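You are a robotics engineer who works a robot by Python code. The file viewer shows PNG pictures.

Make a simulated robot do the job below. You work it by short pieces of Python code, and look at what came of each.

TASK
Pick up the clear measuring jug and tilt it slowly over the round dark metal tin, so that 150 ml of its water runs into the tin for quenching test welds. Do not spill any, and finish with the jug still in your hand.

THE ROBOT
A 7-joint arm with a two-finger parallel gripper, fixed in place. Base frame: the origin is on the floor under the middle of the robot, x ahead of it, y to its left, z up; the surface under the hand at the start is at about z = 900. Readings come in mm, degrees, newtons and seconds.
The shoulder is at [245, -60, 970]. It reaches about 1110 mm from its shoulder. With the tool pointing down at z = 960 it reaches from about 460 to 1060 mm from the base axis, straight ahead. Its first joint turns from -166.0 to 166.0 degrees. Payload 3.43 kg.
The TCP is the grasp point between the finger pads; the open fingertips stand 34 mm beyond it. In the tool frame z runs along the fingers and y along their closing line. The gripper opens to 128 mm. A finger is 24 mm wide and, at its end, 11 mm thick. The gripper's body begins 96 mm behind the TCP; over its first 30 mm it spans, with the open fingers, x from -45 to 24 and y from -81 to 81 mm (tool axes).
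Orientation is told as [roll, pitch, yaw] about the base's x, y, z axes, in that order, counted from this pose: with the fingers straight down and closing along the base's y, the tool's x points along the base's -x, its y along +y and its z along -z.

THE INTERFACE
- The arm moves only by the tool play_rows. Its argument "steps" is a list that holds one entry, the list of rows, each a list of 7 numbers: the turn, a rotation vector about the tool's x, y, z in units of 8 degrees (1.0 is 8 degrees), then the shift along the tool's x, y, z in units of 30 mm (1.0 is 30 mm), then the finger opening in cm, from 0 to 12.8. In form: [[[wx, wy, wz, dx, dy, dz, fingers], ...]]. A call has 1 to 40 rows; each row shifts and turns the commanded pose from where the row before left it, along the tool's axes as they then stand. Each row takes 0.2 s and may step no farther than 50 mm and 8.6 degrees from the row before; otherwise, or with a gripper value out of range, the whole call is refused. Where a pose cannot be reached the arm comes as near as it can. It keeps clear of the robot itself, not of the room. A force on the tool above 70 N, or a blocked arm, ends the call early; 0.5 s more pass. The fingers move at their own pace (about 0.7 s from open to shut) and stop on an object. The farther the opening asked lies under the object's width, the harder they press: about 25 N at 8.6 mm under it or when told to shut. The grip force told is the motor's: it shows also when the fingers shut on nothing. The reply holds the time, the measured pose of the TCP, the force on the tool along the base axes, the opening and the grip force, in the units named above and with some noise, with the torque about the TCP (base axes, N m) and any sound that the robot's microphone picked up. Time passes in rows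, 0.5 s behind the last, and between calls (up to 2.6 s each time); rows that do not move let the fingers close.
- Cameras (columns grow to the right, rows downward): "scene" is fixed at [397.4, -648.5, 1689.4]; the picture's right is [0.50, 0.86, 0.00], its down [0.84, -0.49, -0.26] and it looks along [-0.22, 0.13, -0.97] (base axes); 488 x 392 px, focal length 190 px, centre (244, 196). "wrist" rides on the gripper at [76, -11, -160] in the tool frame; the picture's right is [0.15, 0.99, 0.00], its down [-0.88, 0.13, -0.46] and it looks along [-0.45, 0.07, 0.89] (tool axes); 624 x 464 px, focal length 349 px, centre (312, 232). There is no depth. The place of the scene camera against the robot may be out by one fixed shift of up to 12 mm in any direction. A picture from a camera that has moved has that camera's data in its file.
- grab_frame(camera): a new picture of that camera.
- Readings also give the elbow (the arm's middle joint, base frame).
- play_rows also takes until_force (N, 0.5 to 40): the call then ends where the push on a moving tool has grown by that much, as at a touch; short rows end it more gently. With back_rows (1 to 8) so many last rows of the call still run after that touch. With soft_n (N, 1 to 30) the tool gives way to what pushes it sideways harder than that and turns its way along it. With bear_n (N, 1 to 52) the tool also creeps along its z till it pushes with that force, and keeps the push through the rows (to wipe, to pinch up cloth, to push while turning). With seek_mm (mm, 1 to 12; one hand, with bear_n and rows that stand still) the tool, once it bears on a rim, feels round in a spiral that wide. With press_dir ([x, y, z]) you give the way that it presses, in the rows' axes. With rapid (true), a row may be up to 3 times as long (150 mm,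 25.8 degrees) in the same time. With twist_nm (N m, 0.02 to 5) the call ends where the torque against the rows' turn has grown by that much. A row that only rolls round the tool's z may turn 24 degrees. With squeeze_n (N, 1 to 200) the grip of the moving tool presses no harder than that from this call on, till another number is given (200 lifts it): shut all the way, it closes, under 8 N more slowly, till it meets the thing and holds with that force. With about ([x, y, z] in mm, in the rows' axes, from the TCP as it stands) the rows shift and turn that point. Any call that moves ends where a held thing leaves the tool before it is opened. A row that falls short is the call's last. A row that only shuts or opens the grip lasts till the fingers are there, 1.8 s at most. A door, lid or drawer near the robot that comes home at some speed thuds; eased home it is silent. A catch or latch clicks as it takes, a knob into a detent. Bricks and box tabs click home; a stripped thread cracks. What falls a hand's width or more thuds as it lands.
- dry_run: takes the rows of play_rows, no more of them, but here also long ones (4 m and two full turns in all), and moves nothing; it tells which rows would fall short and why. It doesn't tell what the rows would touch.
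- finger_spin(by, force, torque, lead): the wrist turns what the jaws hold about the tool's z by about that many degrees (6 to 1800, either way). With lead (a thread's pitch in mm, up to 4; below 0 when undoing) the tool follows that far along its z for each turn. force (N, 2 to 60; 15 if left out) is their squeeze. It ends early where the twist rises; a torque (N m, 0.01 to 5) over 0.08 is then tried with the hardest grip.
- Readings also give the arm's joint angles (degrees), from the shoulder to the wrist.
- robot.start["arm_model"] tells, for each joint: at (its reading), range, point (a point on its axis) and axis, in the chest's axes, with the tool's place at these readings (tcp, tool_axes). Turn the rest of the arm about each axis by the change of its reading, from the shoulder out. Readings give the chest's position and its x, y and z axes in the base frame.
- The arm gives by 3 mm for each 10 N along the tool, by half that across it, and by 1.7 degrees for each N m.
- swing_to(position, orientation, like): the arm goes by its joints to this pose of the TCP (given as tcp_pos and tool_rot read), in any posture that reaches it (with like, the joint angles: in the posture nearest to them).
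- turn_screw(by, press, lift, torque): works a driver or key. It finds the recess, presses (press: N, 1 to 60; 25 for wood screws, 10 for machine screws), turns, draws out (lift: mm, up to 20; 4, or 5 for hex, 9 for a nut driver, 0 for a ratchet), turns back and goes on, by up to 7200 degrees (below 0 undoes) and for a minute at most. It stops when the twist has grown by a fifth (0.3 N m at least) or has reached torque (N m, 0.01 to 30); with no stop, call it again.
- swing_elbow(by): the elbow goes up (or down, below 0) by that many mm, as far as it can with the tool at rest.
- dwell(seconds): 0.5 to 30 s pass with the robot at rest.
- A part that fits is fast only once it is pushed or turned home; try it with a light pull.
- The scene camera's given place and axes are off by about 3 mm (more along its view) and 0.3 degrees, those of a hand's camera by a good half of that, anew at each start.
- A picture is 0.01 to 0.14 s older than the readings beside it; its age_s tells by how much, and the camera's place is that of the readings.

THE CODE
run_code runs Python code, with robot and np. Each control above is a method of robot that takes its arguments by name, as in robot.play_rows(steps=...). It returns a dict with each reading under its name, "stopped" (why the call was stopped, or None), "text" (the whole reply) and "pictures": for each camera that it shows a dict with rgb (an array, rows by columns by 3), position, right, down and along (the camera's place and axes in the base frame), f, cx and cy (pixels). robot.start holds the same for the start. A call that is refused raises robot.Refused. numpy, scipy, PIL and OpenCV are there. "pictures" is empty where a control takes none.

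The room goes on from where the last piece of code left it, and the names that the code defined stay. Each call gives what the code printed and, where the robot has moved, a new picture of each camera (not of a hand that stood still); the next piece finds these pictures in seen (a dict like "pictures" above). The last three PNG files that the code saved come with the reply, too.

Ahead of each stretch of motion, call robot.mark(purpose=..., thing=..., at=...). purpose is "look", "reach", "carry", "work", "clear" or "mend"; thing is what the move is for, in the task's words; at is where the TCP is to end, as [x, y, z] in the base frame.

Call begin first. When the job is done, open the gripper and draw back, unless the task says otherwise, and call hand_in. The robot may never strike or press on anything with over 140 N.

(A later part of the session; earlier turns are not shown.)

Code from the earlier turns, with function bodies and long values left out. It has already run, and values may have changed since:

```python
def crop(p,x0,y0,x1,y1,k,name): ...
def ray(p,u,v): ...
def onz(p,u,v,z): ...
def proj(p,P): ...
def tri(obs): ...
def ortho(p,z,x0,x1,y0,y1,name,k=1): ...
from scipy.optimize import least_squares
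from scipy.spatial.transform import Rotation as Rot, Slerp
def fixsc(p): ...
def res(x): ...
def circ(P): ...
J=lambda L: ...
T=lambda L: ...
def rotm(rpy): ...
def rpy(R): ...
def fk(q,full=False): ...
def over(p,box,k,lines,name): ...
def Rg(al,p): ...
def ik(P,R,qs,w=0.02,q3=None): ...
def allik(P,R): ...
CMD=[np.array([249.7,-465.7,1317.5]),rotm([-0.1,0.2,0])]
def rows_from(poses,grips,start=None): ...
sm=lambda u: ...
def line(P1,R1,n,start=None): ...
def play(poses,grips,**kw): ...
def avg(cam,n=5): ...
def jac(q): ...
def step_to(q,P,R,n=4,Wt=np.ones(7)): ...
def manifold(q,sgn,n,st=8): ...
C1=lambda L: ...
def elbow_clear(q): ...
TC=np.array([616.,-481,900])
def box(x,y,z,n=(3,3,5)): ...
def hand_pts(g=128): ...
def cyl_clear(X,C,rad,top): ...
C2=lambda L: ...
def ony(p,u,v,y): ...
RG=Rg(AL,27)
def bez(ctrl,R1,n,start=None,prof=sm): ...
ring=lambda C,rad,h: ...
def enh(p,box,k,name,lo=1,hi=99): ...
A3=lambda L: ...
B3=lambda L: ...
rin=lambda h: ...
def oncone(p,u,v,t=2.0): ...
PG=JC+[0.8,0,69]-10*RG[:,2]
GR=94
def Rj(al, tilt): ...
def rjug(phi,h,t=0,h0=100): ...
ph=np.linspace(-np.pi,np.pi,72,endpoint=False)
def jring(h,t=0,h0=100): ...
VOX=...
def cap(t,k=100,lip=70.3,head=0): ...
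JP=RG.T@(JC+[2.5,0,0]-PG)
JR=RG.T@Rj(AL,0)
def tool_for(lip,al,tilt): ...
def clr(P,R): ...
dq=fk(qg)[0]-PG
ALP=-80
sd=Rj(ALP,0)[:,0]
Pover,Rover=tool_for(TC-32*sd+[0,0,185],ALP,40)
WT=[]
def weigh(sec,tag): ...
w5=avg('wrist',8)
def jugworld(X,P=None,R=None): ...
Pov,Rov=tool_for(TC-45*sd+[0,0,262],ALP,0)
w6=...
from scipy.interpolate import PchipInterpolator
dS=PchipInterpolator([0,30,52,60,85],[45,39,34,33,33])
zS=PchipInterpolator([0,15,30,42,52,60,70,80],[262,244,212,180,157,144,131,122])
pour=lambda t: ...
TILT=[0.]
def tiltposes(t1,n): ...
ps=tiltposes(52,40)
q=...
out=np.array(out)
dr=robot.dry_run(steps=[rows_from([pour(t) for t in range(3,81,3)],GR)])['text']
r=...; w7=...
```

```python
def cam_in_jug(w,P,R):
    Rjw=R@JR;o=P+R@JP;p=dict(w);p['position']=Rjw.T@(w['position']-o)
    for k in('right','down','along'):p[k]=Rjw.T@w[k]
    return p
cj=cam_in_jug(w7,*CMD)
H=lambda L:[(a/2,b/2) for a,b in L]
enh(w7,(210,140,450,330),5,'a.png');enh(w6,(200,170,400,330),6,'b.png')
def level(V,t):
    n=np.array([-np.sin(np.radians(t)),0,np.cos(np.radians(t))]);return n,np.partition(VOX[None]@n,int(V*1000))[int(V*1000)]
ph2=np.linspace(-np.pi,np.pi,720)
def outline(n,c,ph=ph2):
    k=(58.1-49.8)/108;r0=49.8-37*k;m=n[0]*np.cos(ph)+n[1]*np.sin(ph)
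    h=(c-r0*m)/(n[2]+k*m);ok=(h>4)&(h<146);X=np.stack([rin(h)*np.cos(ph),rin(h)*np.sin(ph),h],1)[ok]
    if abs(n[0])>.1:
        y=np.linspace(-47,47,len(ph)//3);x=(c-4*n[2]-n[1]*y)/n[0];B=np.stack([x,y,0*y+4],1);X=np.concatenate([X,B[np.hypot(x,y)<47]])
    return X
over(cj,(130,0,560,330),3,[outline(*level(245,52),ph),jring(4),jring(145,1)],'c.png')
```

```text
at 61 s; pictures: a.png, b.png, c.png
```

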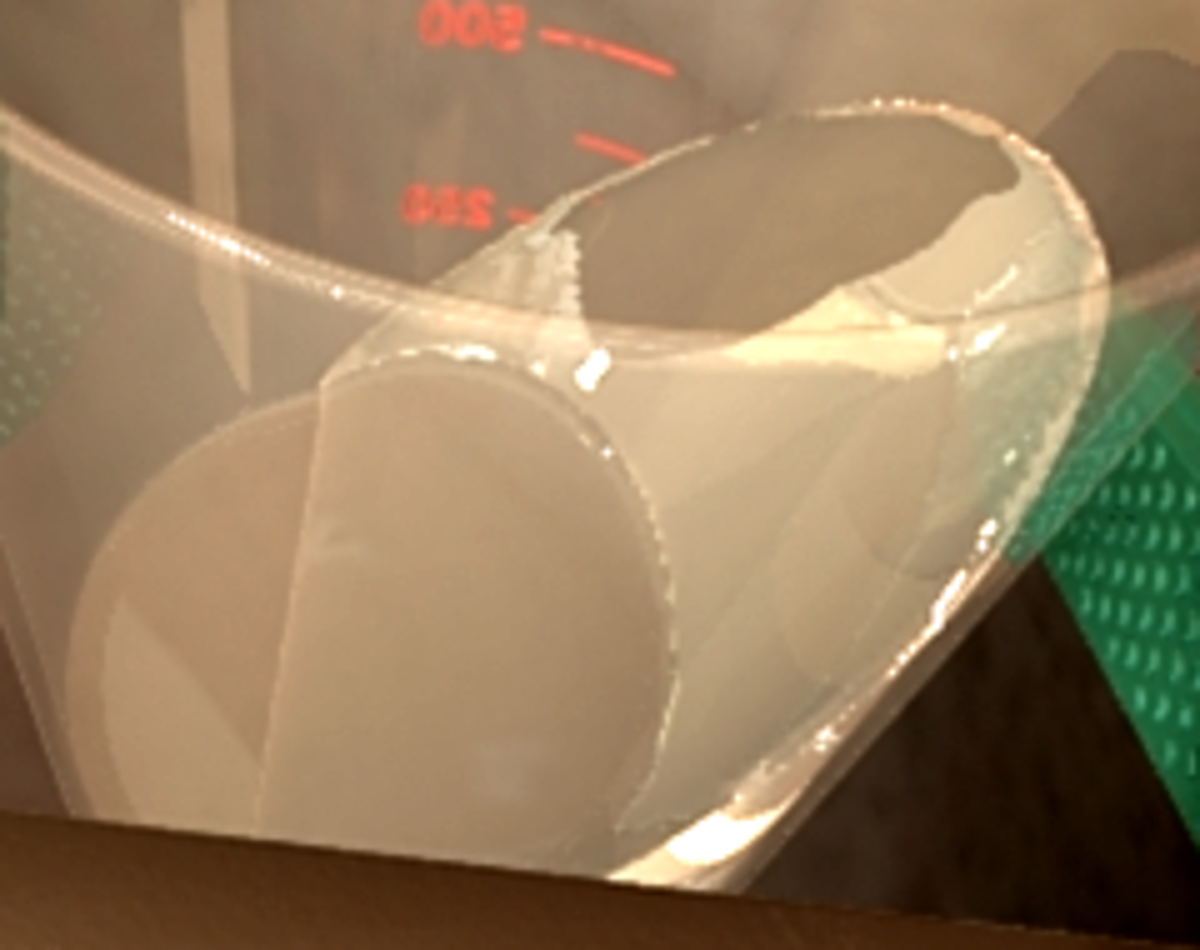

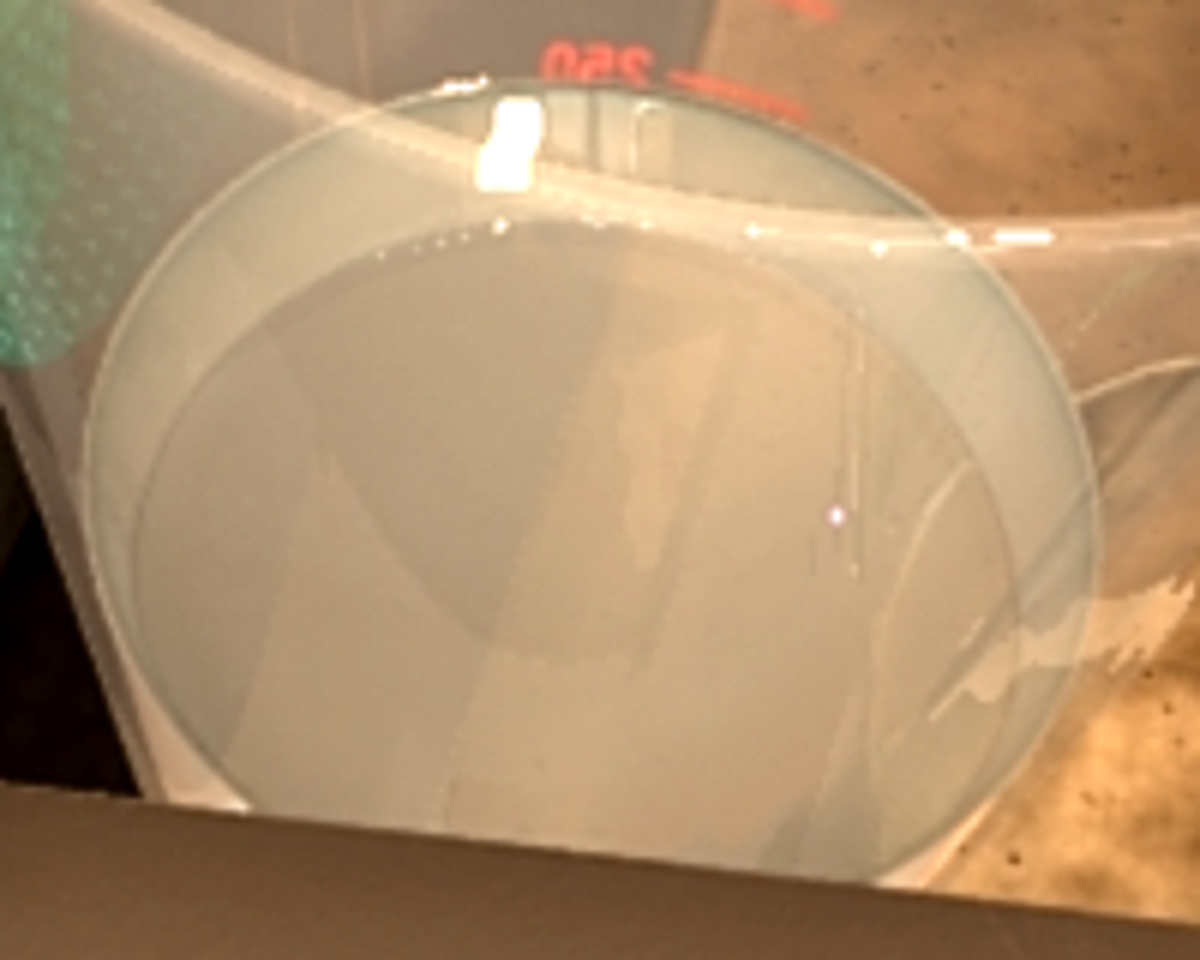

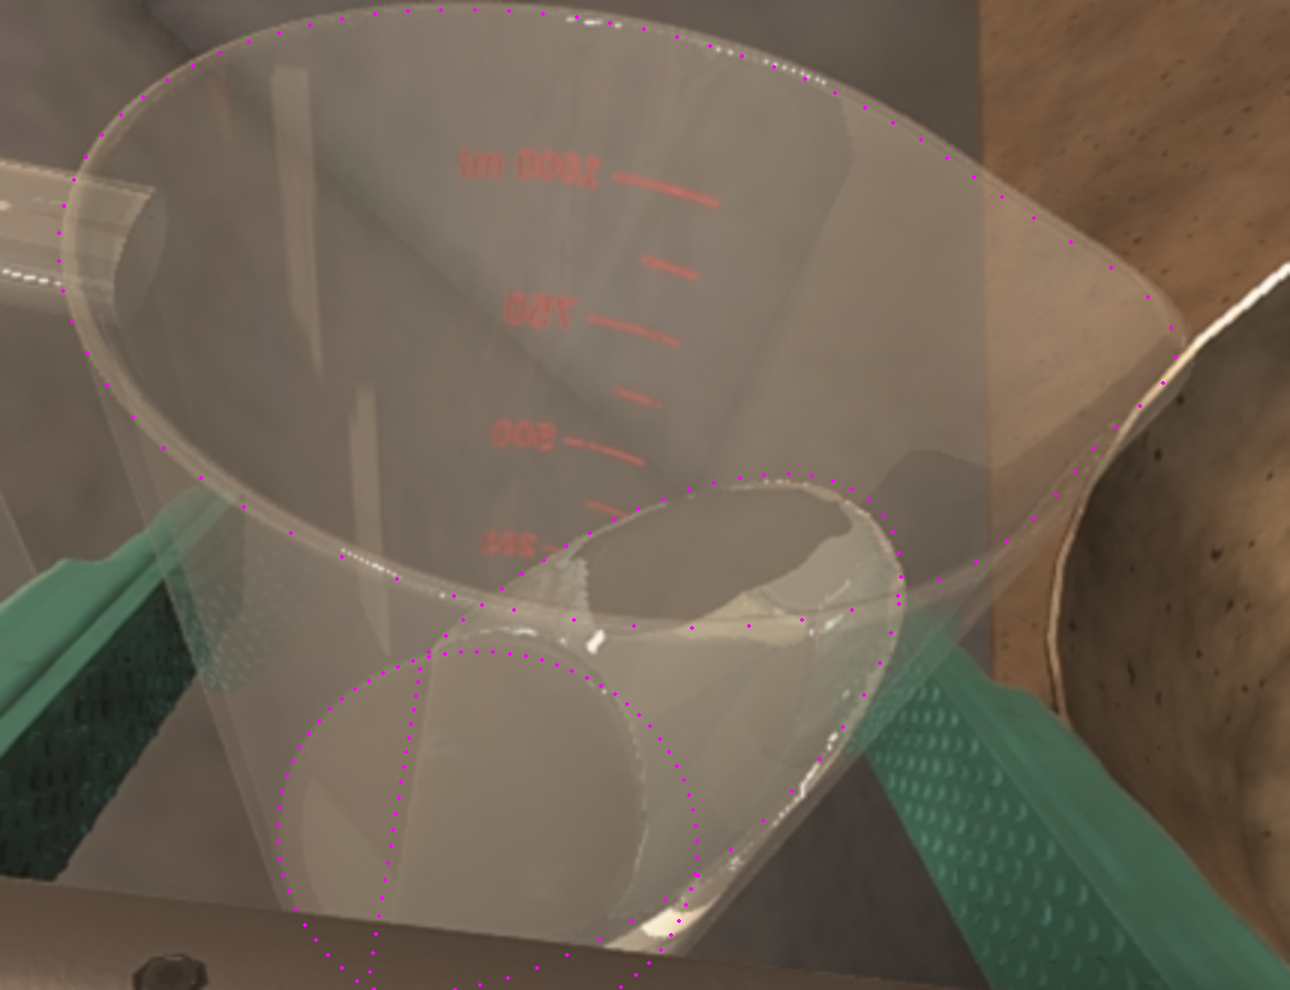

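```python
from scipy.spatial import cKDTree
rimp=np.array([(130+a/3,b/3) for a,b in[(585,21),(720,46),(810,75),(470,8),(340,18),(200,64),(115,125),(72,200),(72,290),(110,375),(175,452),(260,512),(370,563),(443,595),(560,620),(700,630),(920,590),(1000,550)]])
upw=np.array([(200+a/6,170+b/6) for a,b in[(87,480),(105,360),(160,255),(260,165),(400,103),(520,84),(700,100),(830,155),(1020,310),(1085,440),(1100,560),(1070,700),(990,805),(885,875),(240,800),(140,680)]])
E5=lambda L:np.array([(210+a/5,140+b/5) for a,b in L])
t52=E5([(335,365),(450,270),(570,198),(700,143),(810,113),(900,103),(990,120),(1060,175),(1105,270),(1092,385),(1040,480)])
t52b=E5([(316,440),(300,540),(280,680),(262,800)])
botp=E5([(68,660),(100,550),(160,470),(230,425),(290,400)])
def camx(x):
    p=dict(cj);Rr=Rot.from_rotvec(np.radians(x[3:6])).as_matrix();c0=np.array([0,0,80.])
    p['position']=c0+Rr@(cj['position']-c0)+x[:3]
    for k in('right','down','along'):p[k]=Rr@cj[k]
    return p
phf=np.linspace(-np.pi,np.pi,3000)
def dist(p,X,pts):
    uv=proj(p,X);d,i=cKDTree(uv).query(pts);i=np.clip(i,1,len(uv)-2);tg=uv[i+1]-uv[i-1];tg/=np.linalg.norm(tg,axis=1)[:,None]
    e=pts-uv[i];return e[:,0]*tg[:,1]-e[:,1]*tg[:,0]
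cring=lambda rr,h:np.stack([rr*np.cos(phf),rr*np.sin(phf),0*phf+h],1)
def upj(w,p):
    return w['right'][2]*p['right']+w['down'][2]*p['down']+w['along'][2]*p['along']
def resf(x):
    p=camx(x);n6=upj(w6,p);n7=upj(w7,p)
    return np.concatenate([dist(p,cring(59,145),rimp),dist(p,outline(n6,x[6],phf),upw),dist(p,outline(n7,x[7],phf),np.r_[t52,t52b]),.5*dist(p,cring(47.3,4),botp),x[:3]*.3,x[3:6]*1.])
o=least_squares(resf,[0,0,0,0,0,0,37,level(245,52)[1]],diff_step=None);print(o.x,np.abs(o.fun).max(),o.fun.std())
CJ=camx(o.x)
vol=lambda n,c:(VOX[None]@n<c).sum()/1000
print(vol(upj(w6,CJ),o.x[6]),vol(upj(w7,CJ),o.x[7]),upj(w6,CJ),np.degrees(np.arccos(upj(w7,CJ)[2])))
def vfit(w,pts):
    n=upj(w,CJ);t=np.degrees(np.arccos(n[2]));best=None
    for V in(90,150,240):
        f=least_squares(lambda c:dist(CJ,outline(n,c[0],phf),pts),[level(V,t)[1]])
        if best is None or f.cost<best.cost:best=f
    return round(t,2),vol(n,best.x[0]),np.abs(best.fun).max().round(1)
print(vfit(w7,t52),vfit(w7,t52b))
```

```text
[-1.    0.6  -0.64  0.01  0.13 -0.   38.37 18.41] 2.739880165544231 0.9086713103939194
254.52 233.599 [0.01 0.   1.  ] 51.865157114210945
(np.float64(51.87), np.float64(235.414), np.float64(2.7)) (np.float64(51.87), np.float64(228.662), np.float64(0.4))
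at 61 s; pictures: none, as the robot has not moved
```

```python
r=play(tiltposes(65,28),GR);TILT[0]=65
w8a=avg('wrist',2);s8a=avg('scene',2)
r=weigh(3,'65a');r=weigh(8,'65b')
w8=avg('wrist',8);s8=avg('scene')
crop(w8a,200,0,624,350,3,'a.png');enh(w8,(230,70,560,330),4,'b.png');crop(s8,280,230,440,370,7,'c.png')
```

```text
time: 67.0
tcp_pos: [739.4, -451.0, 1069.9]
tool_rot: [-77.8, 22.4, 39.6]
ft_force: [0.4, -0.1, -3.8]
moment: [0.05, 0.01, -0.03]
grip_width: 117.6
grip_force: 25.0
joint angles: [34.7, 10.8, 16.0, 133.3, 44.5, -33.3, -79.6]
elbow: [354.0, -120.1, 1410.2]
joints allow a turn about the tool's z of: [250.0, -90.0]
chest position: [258.2, 0.5, 965.5]
chest axes: [[0.9999, 0.0, -0.0138], [0.0, 1.0, 0.0001], [0.0138, -0.0001, 0.9999]]
stops so far: 1
err [-0.37 -0.95 -0.18] [-0.    0.36  0.16]
weigh 65a 70.7 [0.07, 0.07, -3.66] [0.04, 0.08, 0.0] 117.6 25.2 [-77.8, 22.4, 39.6] []
weigh 65b 78.8 [-0.01, 0.04, -3.51] [0.03, 0.03, -0.02] 117.6 24.6 [-77.8, 22.4, 39.6] []
at 79 s; pictures: scene, wrist, a.png, b.png, c.png
```

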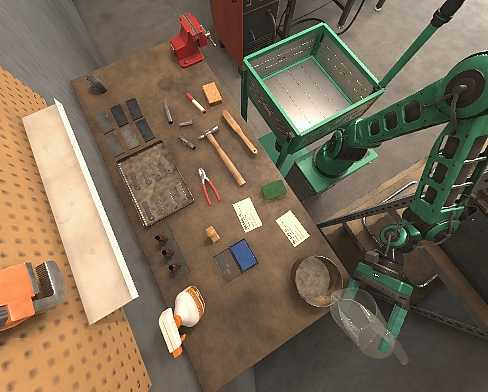

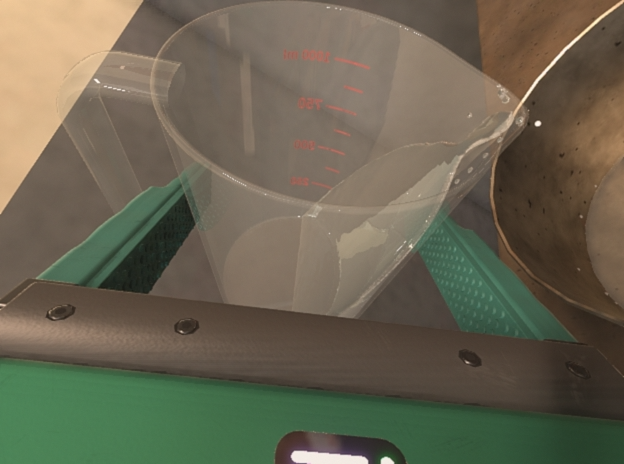

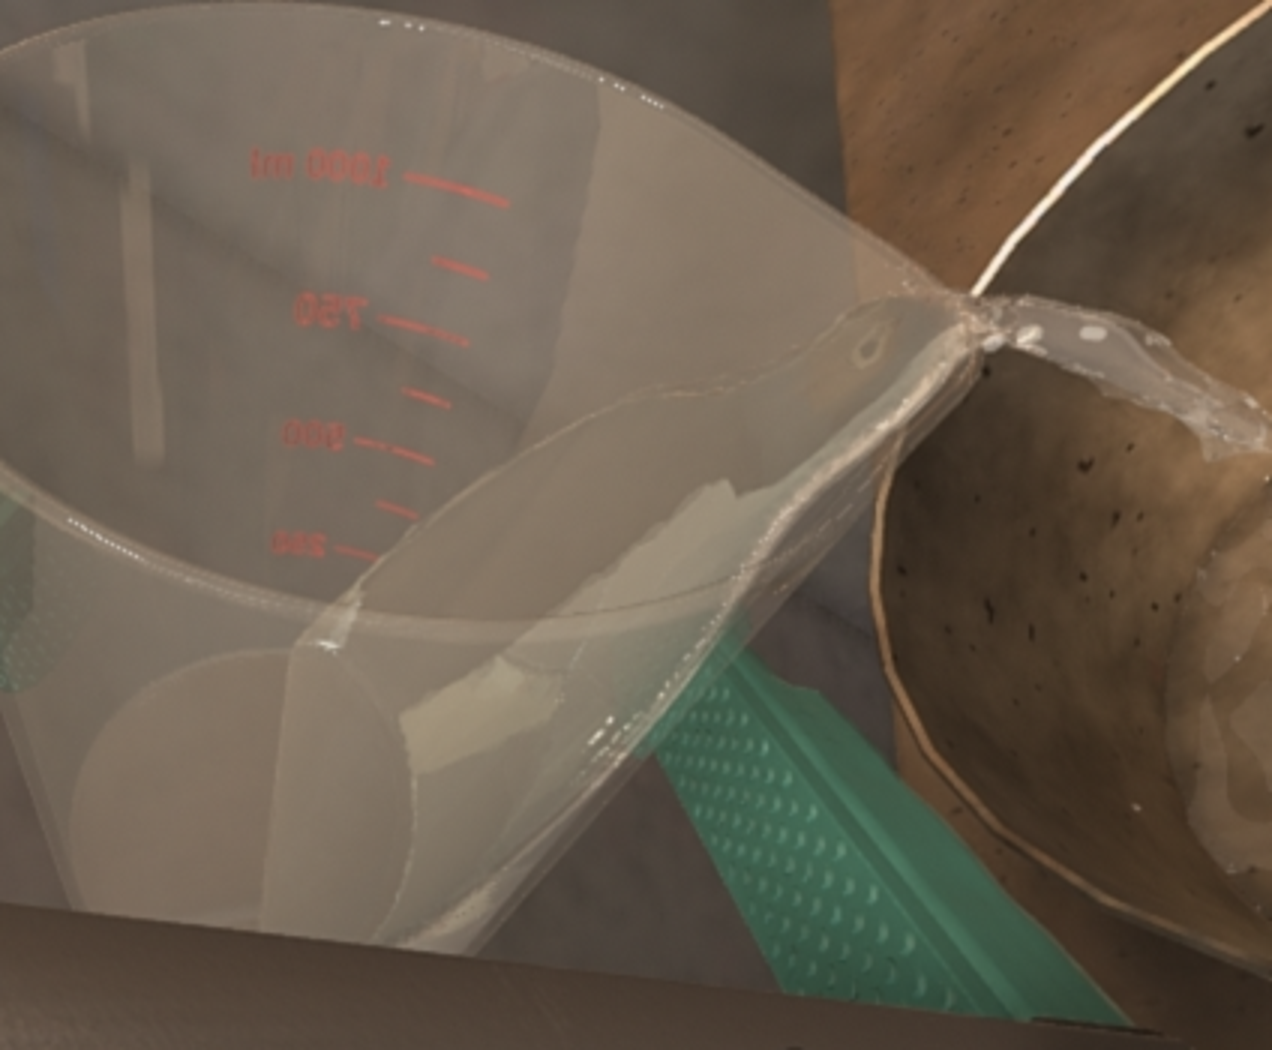

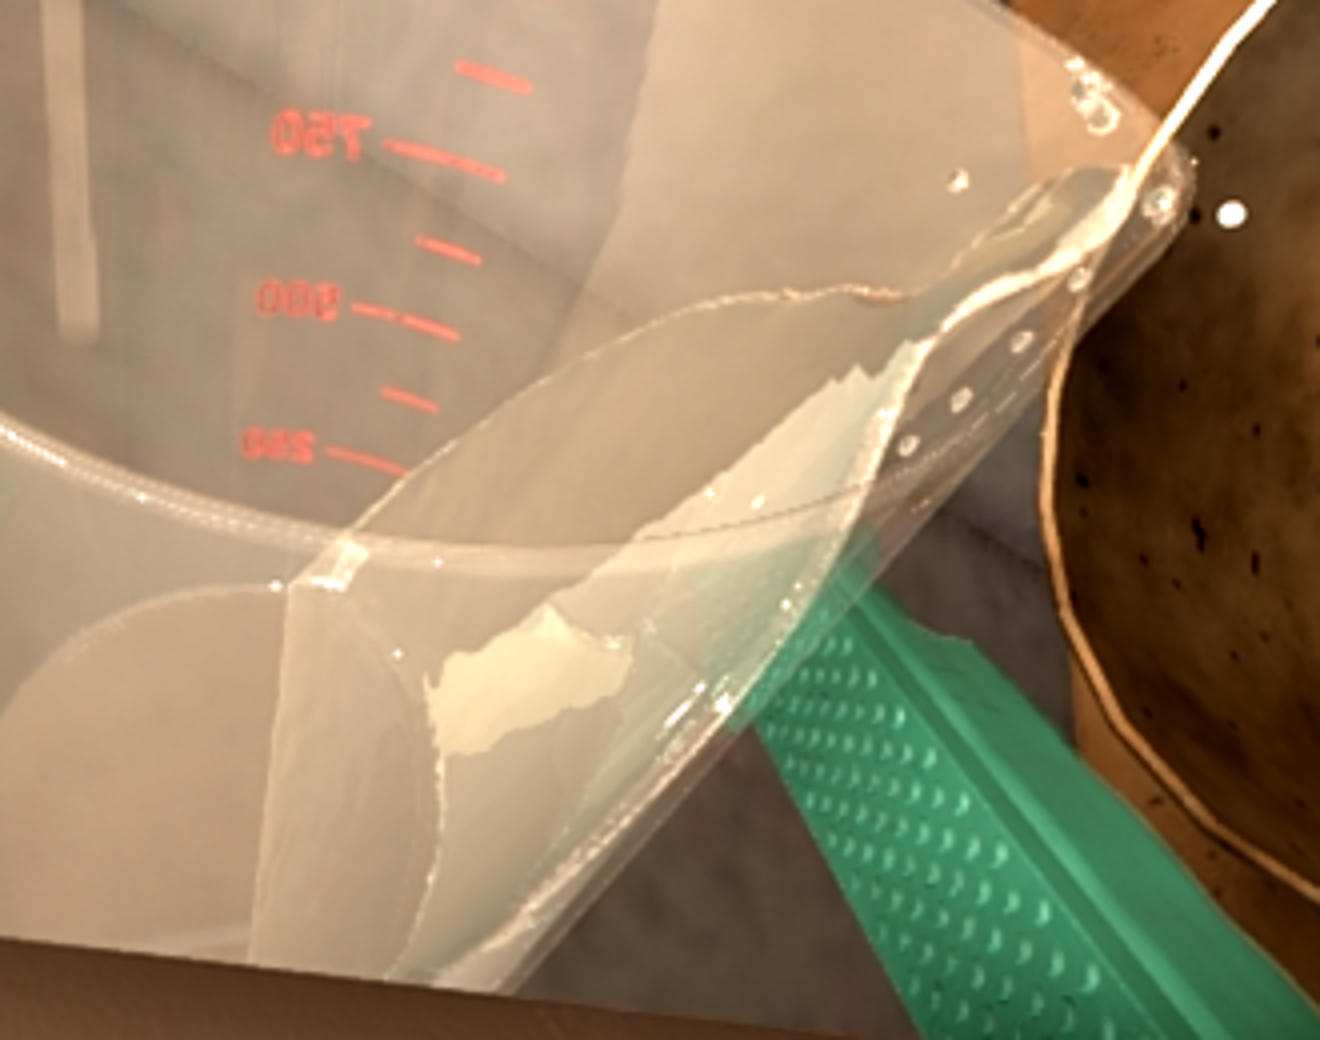

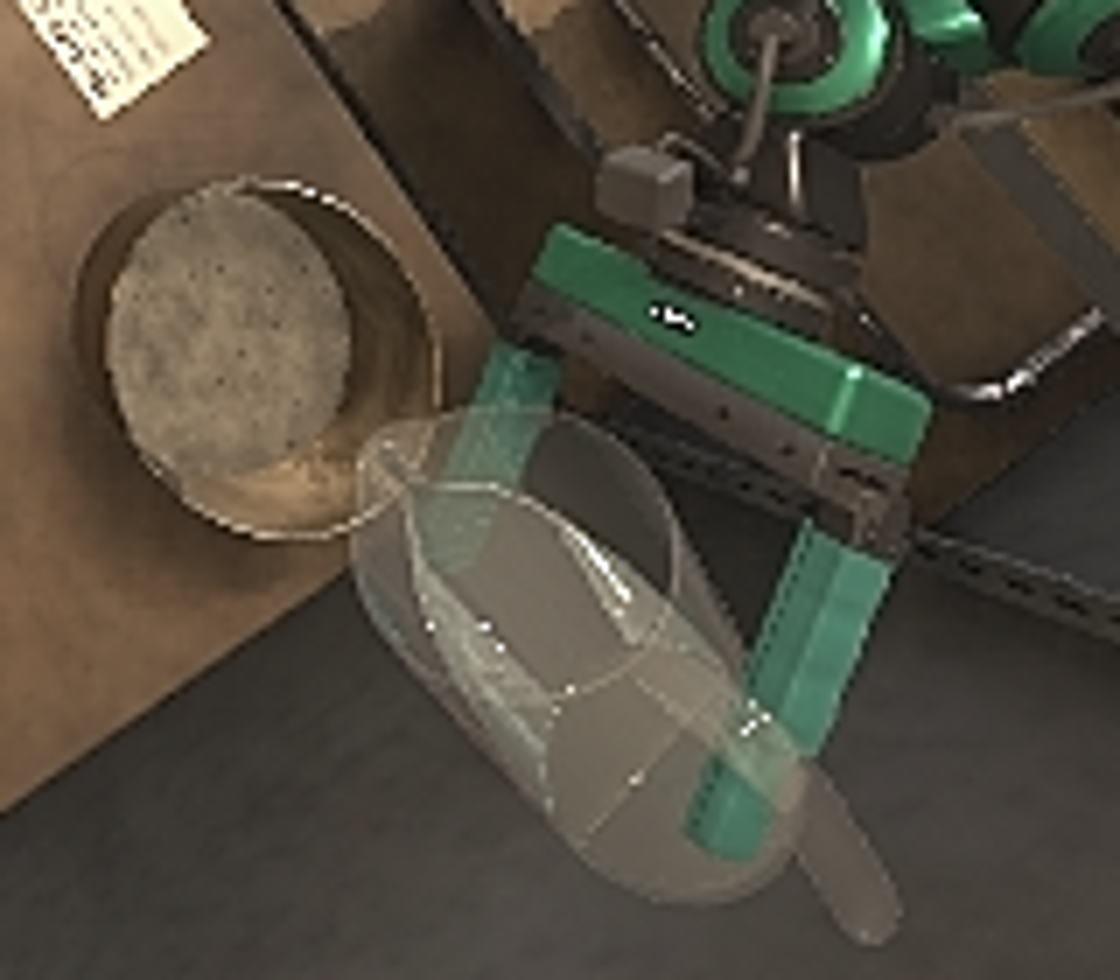

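```python
E4=lambda L:np.array([(230+a/4,70+b/4) for a,b in L])
t65=E4([(300,572),(360,520),(450,442),(520,394),(590,355),(660,322),(720,302)]);t65b=E4([(285,640),(272,760),(256,900)]);t65n=E4([(860,505),(825,580),(780,645)])
print(vfit(w8,t65),vfit(w8,t65b),vfit(w8,t65n),vfit(w7,t52[:5]))
for head in(0,2,3,3.5,4,5):print(head,[ (t,round(cap(t,100,70.3,head))) for t in(65,68,69,70,70.5,71,72)])
```

```text
(np.float64(64.45), np.float64(174.83), np.float64(2.0)) (np.float64(64.45), np.float64(176.927), np.float64(0.3)) (np.float64(64.45), np.float64(179.246), np.float64(0.9)) (np.float64(51.87), np.float64(243.922), np.float64(1.6))
0 [(65, 147), (68, 100), (69, 86), (70, 73), (70.5, 67), (71, 61), (72, 50)]
2 [(65, 167), (68, 117), (69, 102), (70, 88), (70.5, 81), (71, 75), (72, 62)]
3 [(65, 178), (68, 127), (69, 111), (70, 97), (70.5, 89), (71, 83), (72, 70)]
3.5 [(65, 183), (68, 131), (69, 116), (70, 101), (70.5, 94), (71, 87), (72, 73)]
4 [(65, 188), (68, 136), (69, 120), (70, 105), (70.5, 98), (71, 91), (72, 77)]
5 [(65, 200), (68, 147), (69, 130), (70, 115), (70.5, 107), (71, 100), (72, 86)]
at 79 s; pictures: none, as the robot has not moved
```

```python
r=play(tiltposes(70.2,15),GR);TILT[0]=70.2
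w9a=avg('wrist',1);s9a=avg('scene',1)
r=weigh(4,'70a');r=weigh(8,'70b')
w9=avg('wrist',6);s9=avg('scene',3)
crop(s9a,280,230,440,370,7,'a.png');enh(w9,(230,70,560,330),4,'b.png');crop(w9a,200,0,624,350,3,'c.png')
print((4.085+r['mean force'][2])/9.81*1000)
```

```text
time: 82.0
tcp_pos: [736.1, -452.5, 1072.3]
tool_rot: [-80.4, 17.8, 38.6]
ft_force: [-0.6, 0.0, -2.9]
moment: [0.02, 0.04, 0.03]
grip_width: 117.6
grip_force: 24.6
joint angles: [34.6, 11.2, 15.6, 134.5, 45.7, -36.8, -73.5]
elbow: [355.9, -125.0, 1408.4]
joints allow a turn about the tool's z of: [240.0, -100.0]
chest position: [258.1, 0.5, 965.5]
chest axes: [[0.9999, 0.0, -0.0138], [0.0, 1.0, 0.0001], [0.0138, -0.0001, 0.9999]]
stops so far: 1
err [-0.34 -1.86  0.04] [0.09 0.37 0.07]
weigh 70a 86.4 [0.07, -0.05, -3.04] [0.04, 0.02, 0.02] 117.6 24.4 [-80.4, 17.8, 38.6] []
weigh 70b 94.6 [0.0, 0.11, -2.79] [-0.02, 0.0, -0.01] 117.6 24.5 [-80.4, 17.8, 38.6] []
132.00815494393476
at 96 s; pictures: scene, wrist, a.png, b.png, c.png
```

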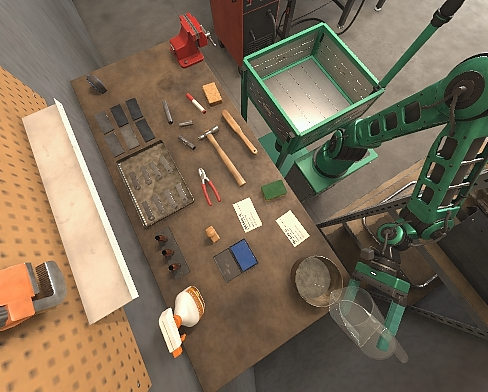

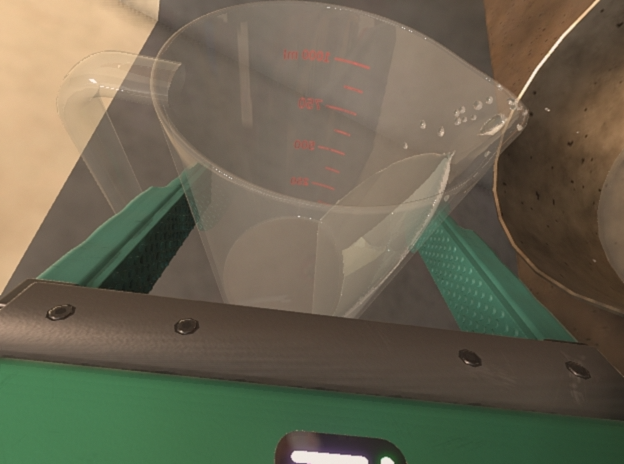

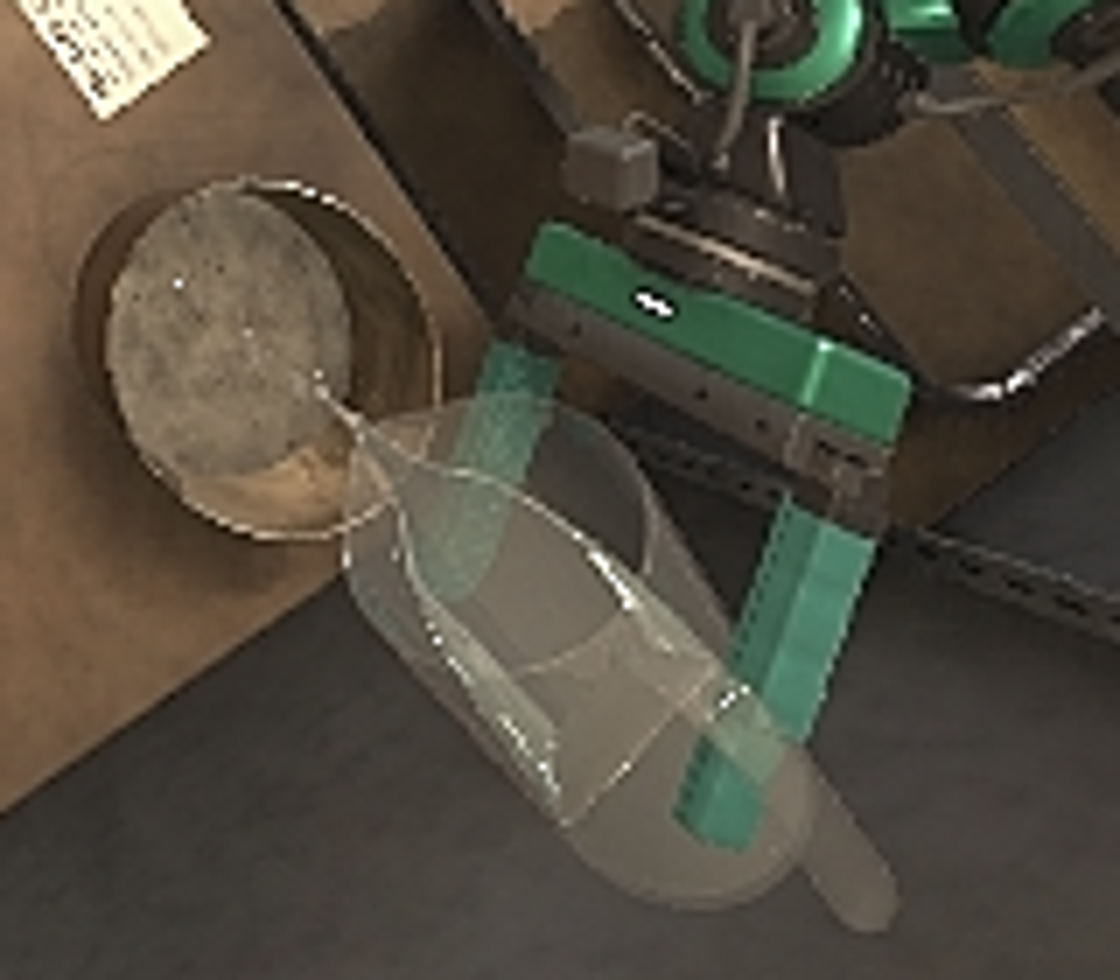

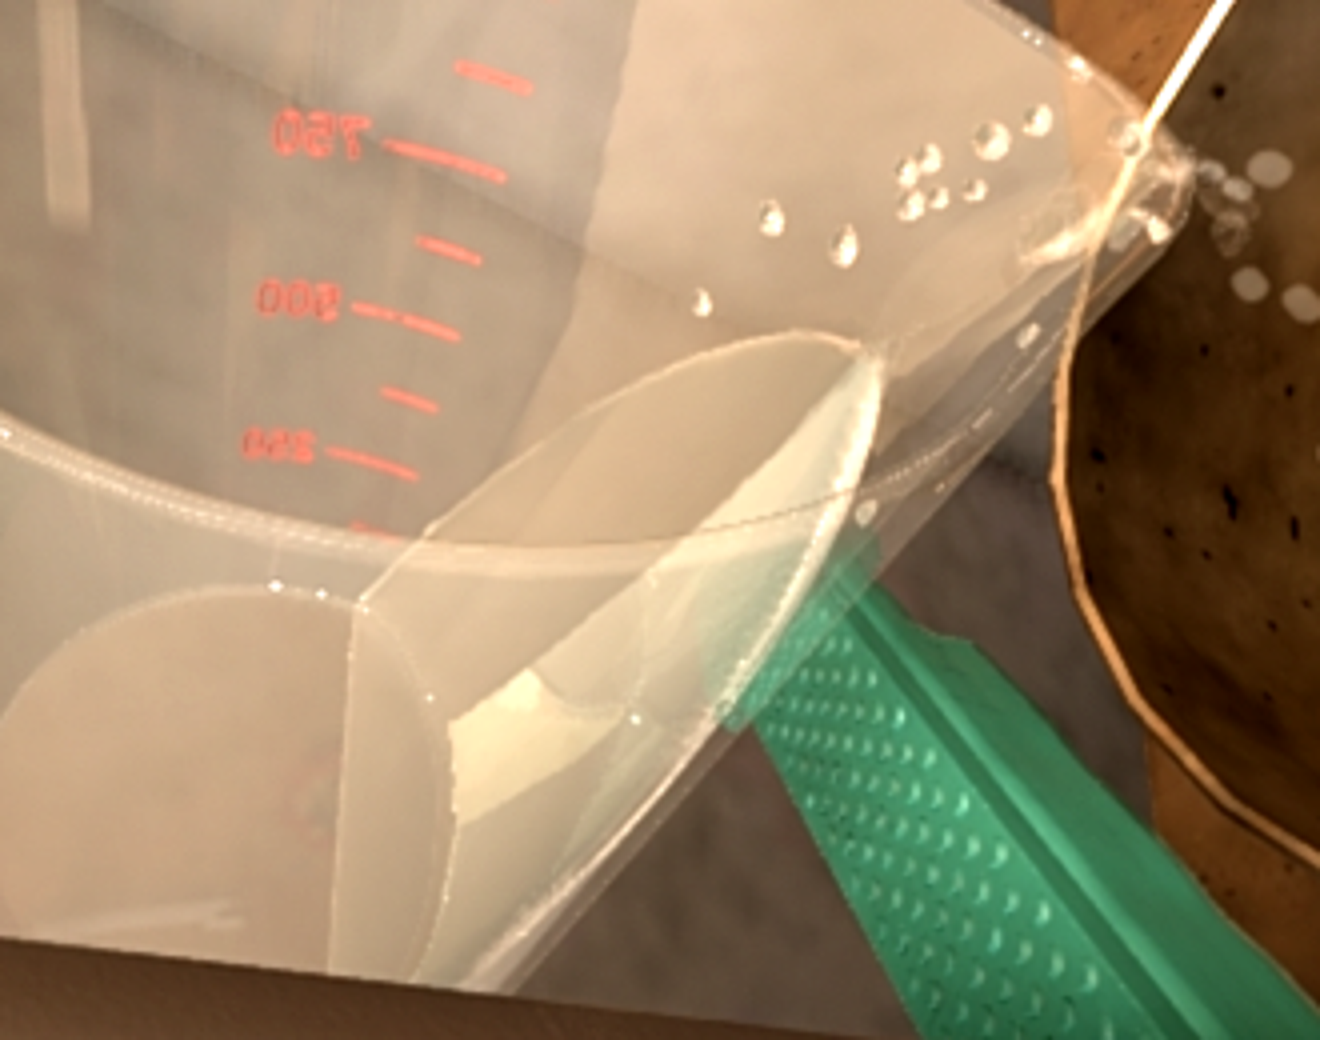

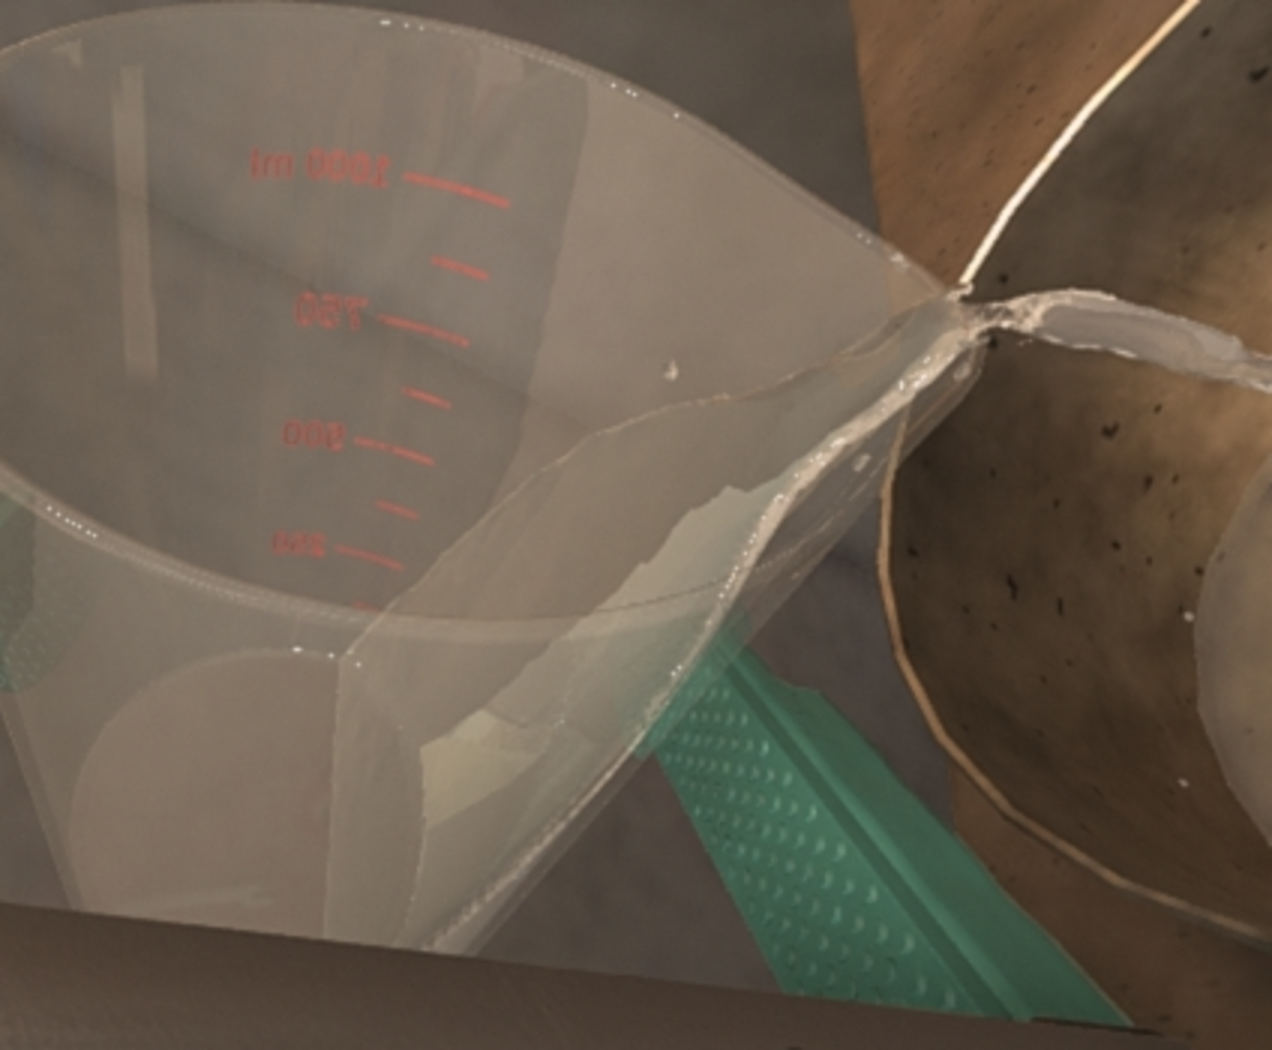

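```python
t70=E4([(375,585),(440,517),(510,460),(580,413),(660,370),(740,340)]);t70b=E4([(352,660),(342,790),(331,920)]);t70n=E4([(872,450),(845,520),(800,605)])
print(vfit(w9,t70),vfit(w9,t70b),vfit(w9,t70n))
r=weigh(10,'70c');print((4.085+r['mean force'][2])/9.81*1000)
w10=avg('wrist',5)
enh(w10,(230,70,560,330),4,'b.png')
```

```text
(np.float64(69.64), np.float64(107.969), np.float64(2.9)) (np.float64(69.64), np.float64(114.53), np.float64(0.4)) (np.float64(69.64), np.float64(108.193), np.float64(0.7))
weigh 70c 108.6 [-0.01, -0.02, -2.72] [0.02, 0.06, -0.01] 117.6 24.4 [-80.4, 17.8, 38.6] []
139.1437308868501
at 109 s; pictures: scene, wrist, b.png
```

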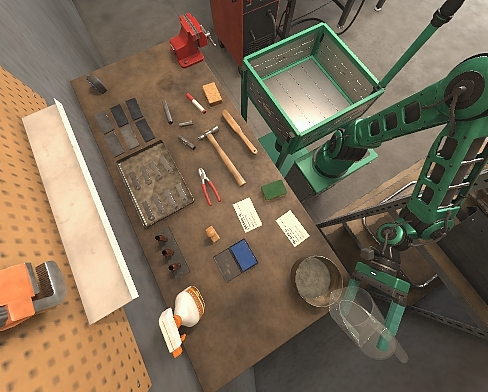

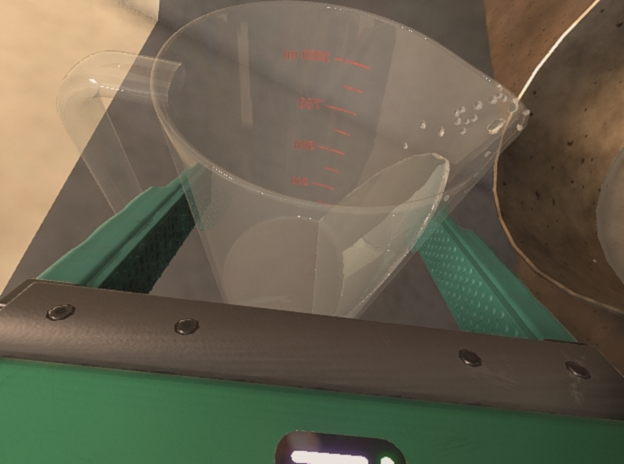

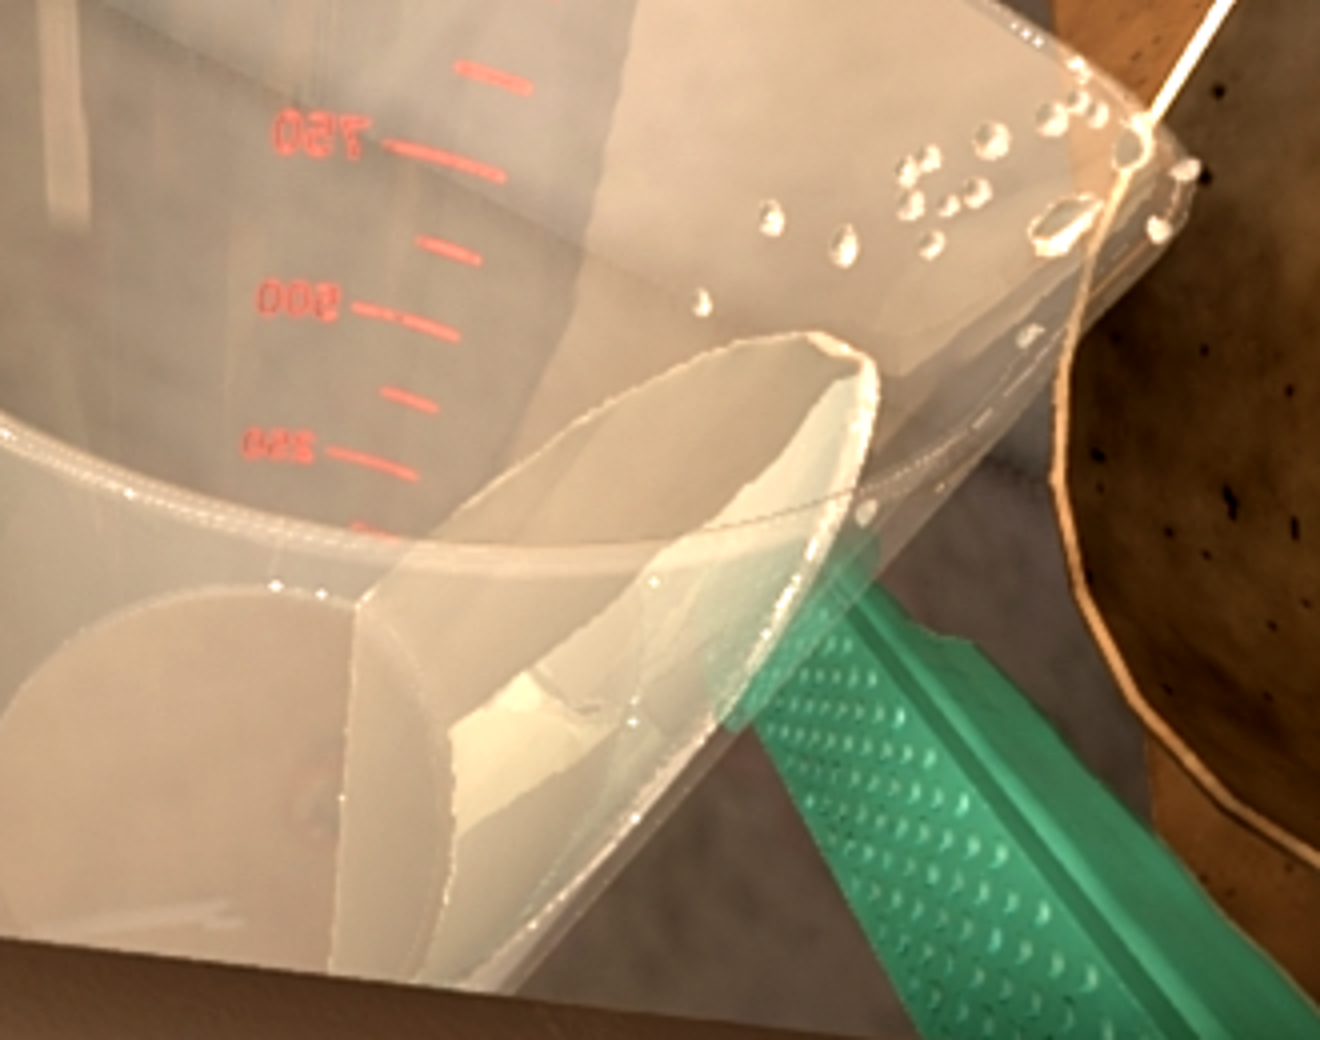

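```python
r=play(tiltposes(71.3,4),GR);TILT[0]=71.3
w11a=avg('wrist',1)
r=weigh(6,'71a');r=weigh(8,'71b');print((4.085+r['mean force'][2])/9.81*1000)
w11=avg('wrist',5)
crop(w11a,200,0,624,350,3,'a.png');enh(w11,(230,70,560,330),4,'b.png')
```

```text
time: 109.5
tcp_pos: [735.7, -452.2, 1072.5]
tool_rot: [-81.2, 16.5, 38.3]
ft_force: [0.2, 0.1, -2.7]
moment: [0.04, 0.04, 0.0]
grip_width: 117.6
grip_force: 24.2
joint angles: [34.5, 11.4, 15.6, 134.8, 46.3, -37.7, -71.7]
elbow: [358.0, -123.8, 1406.7]
joints allow a turn about the tool's z of: [240.0, -100.0]
chest position: [258.1, 0.5, 965.5]
chest axes: [[0.9999, 0.0, -0.0138], [0.0, 1.0, 0.0001], [0.0138, -0.0001, 0.9999]]
stops so far: 1
err [ 0.06 -1.42 -0.35] [ 0.11 -0.04  0.01]
weigh 71a 115.8 [-0.03, 0.01, -2.68] [0.03, 0.04, 0.03] 117.6 24.8 [-81.0, 16.7, 38.5] []
weigh 71b 123.9 [0.09, 0.04, -2.63] [0.03, 0.04, 0.02] 117.6 24.6 [-81.0, 16.7, 38.5] []
148.31804281345563
at 125 s; pictures: scene, wrist, a.png, b.png
```

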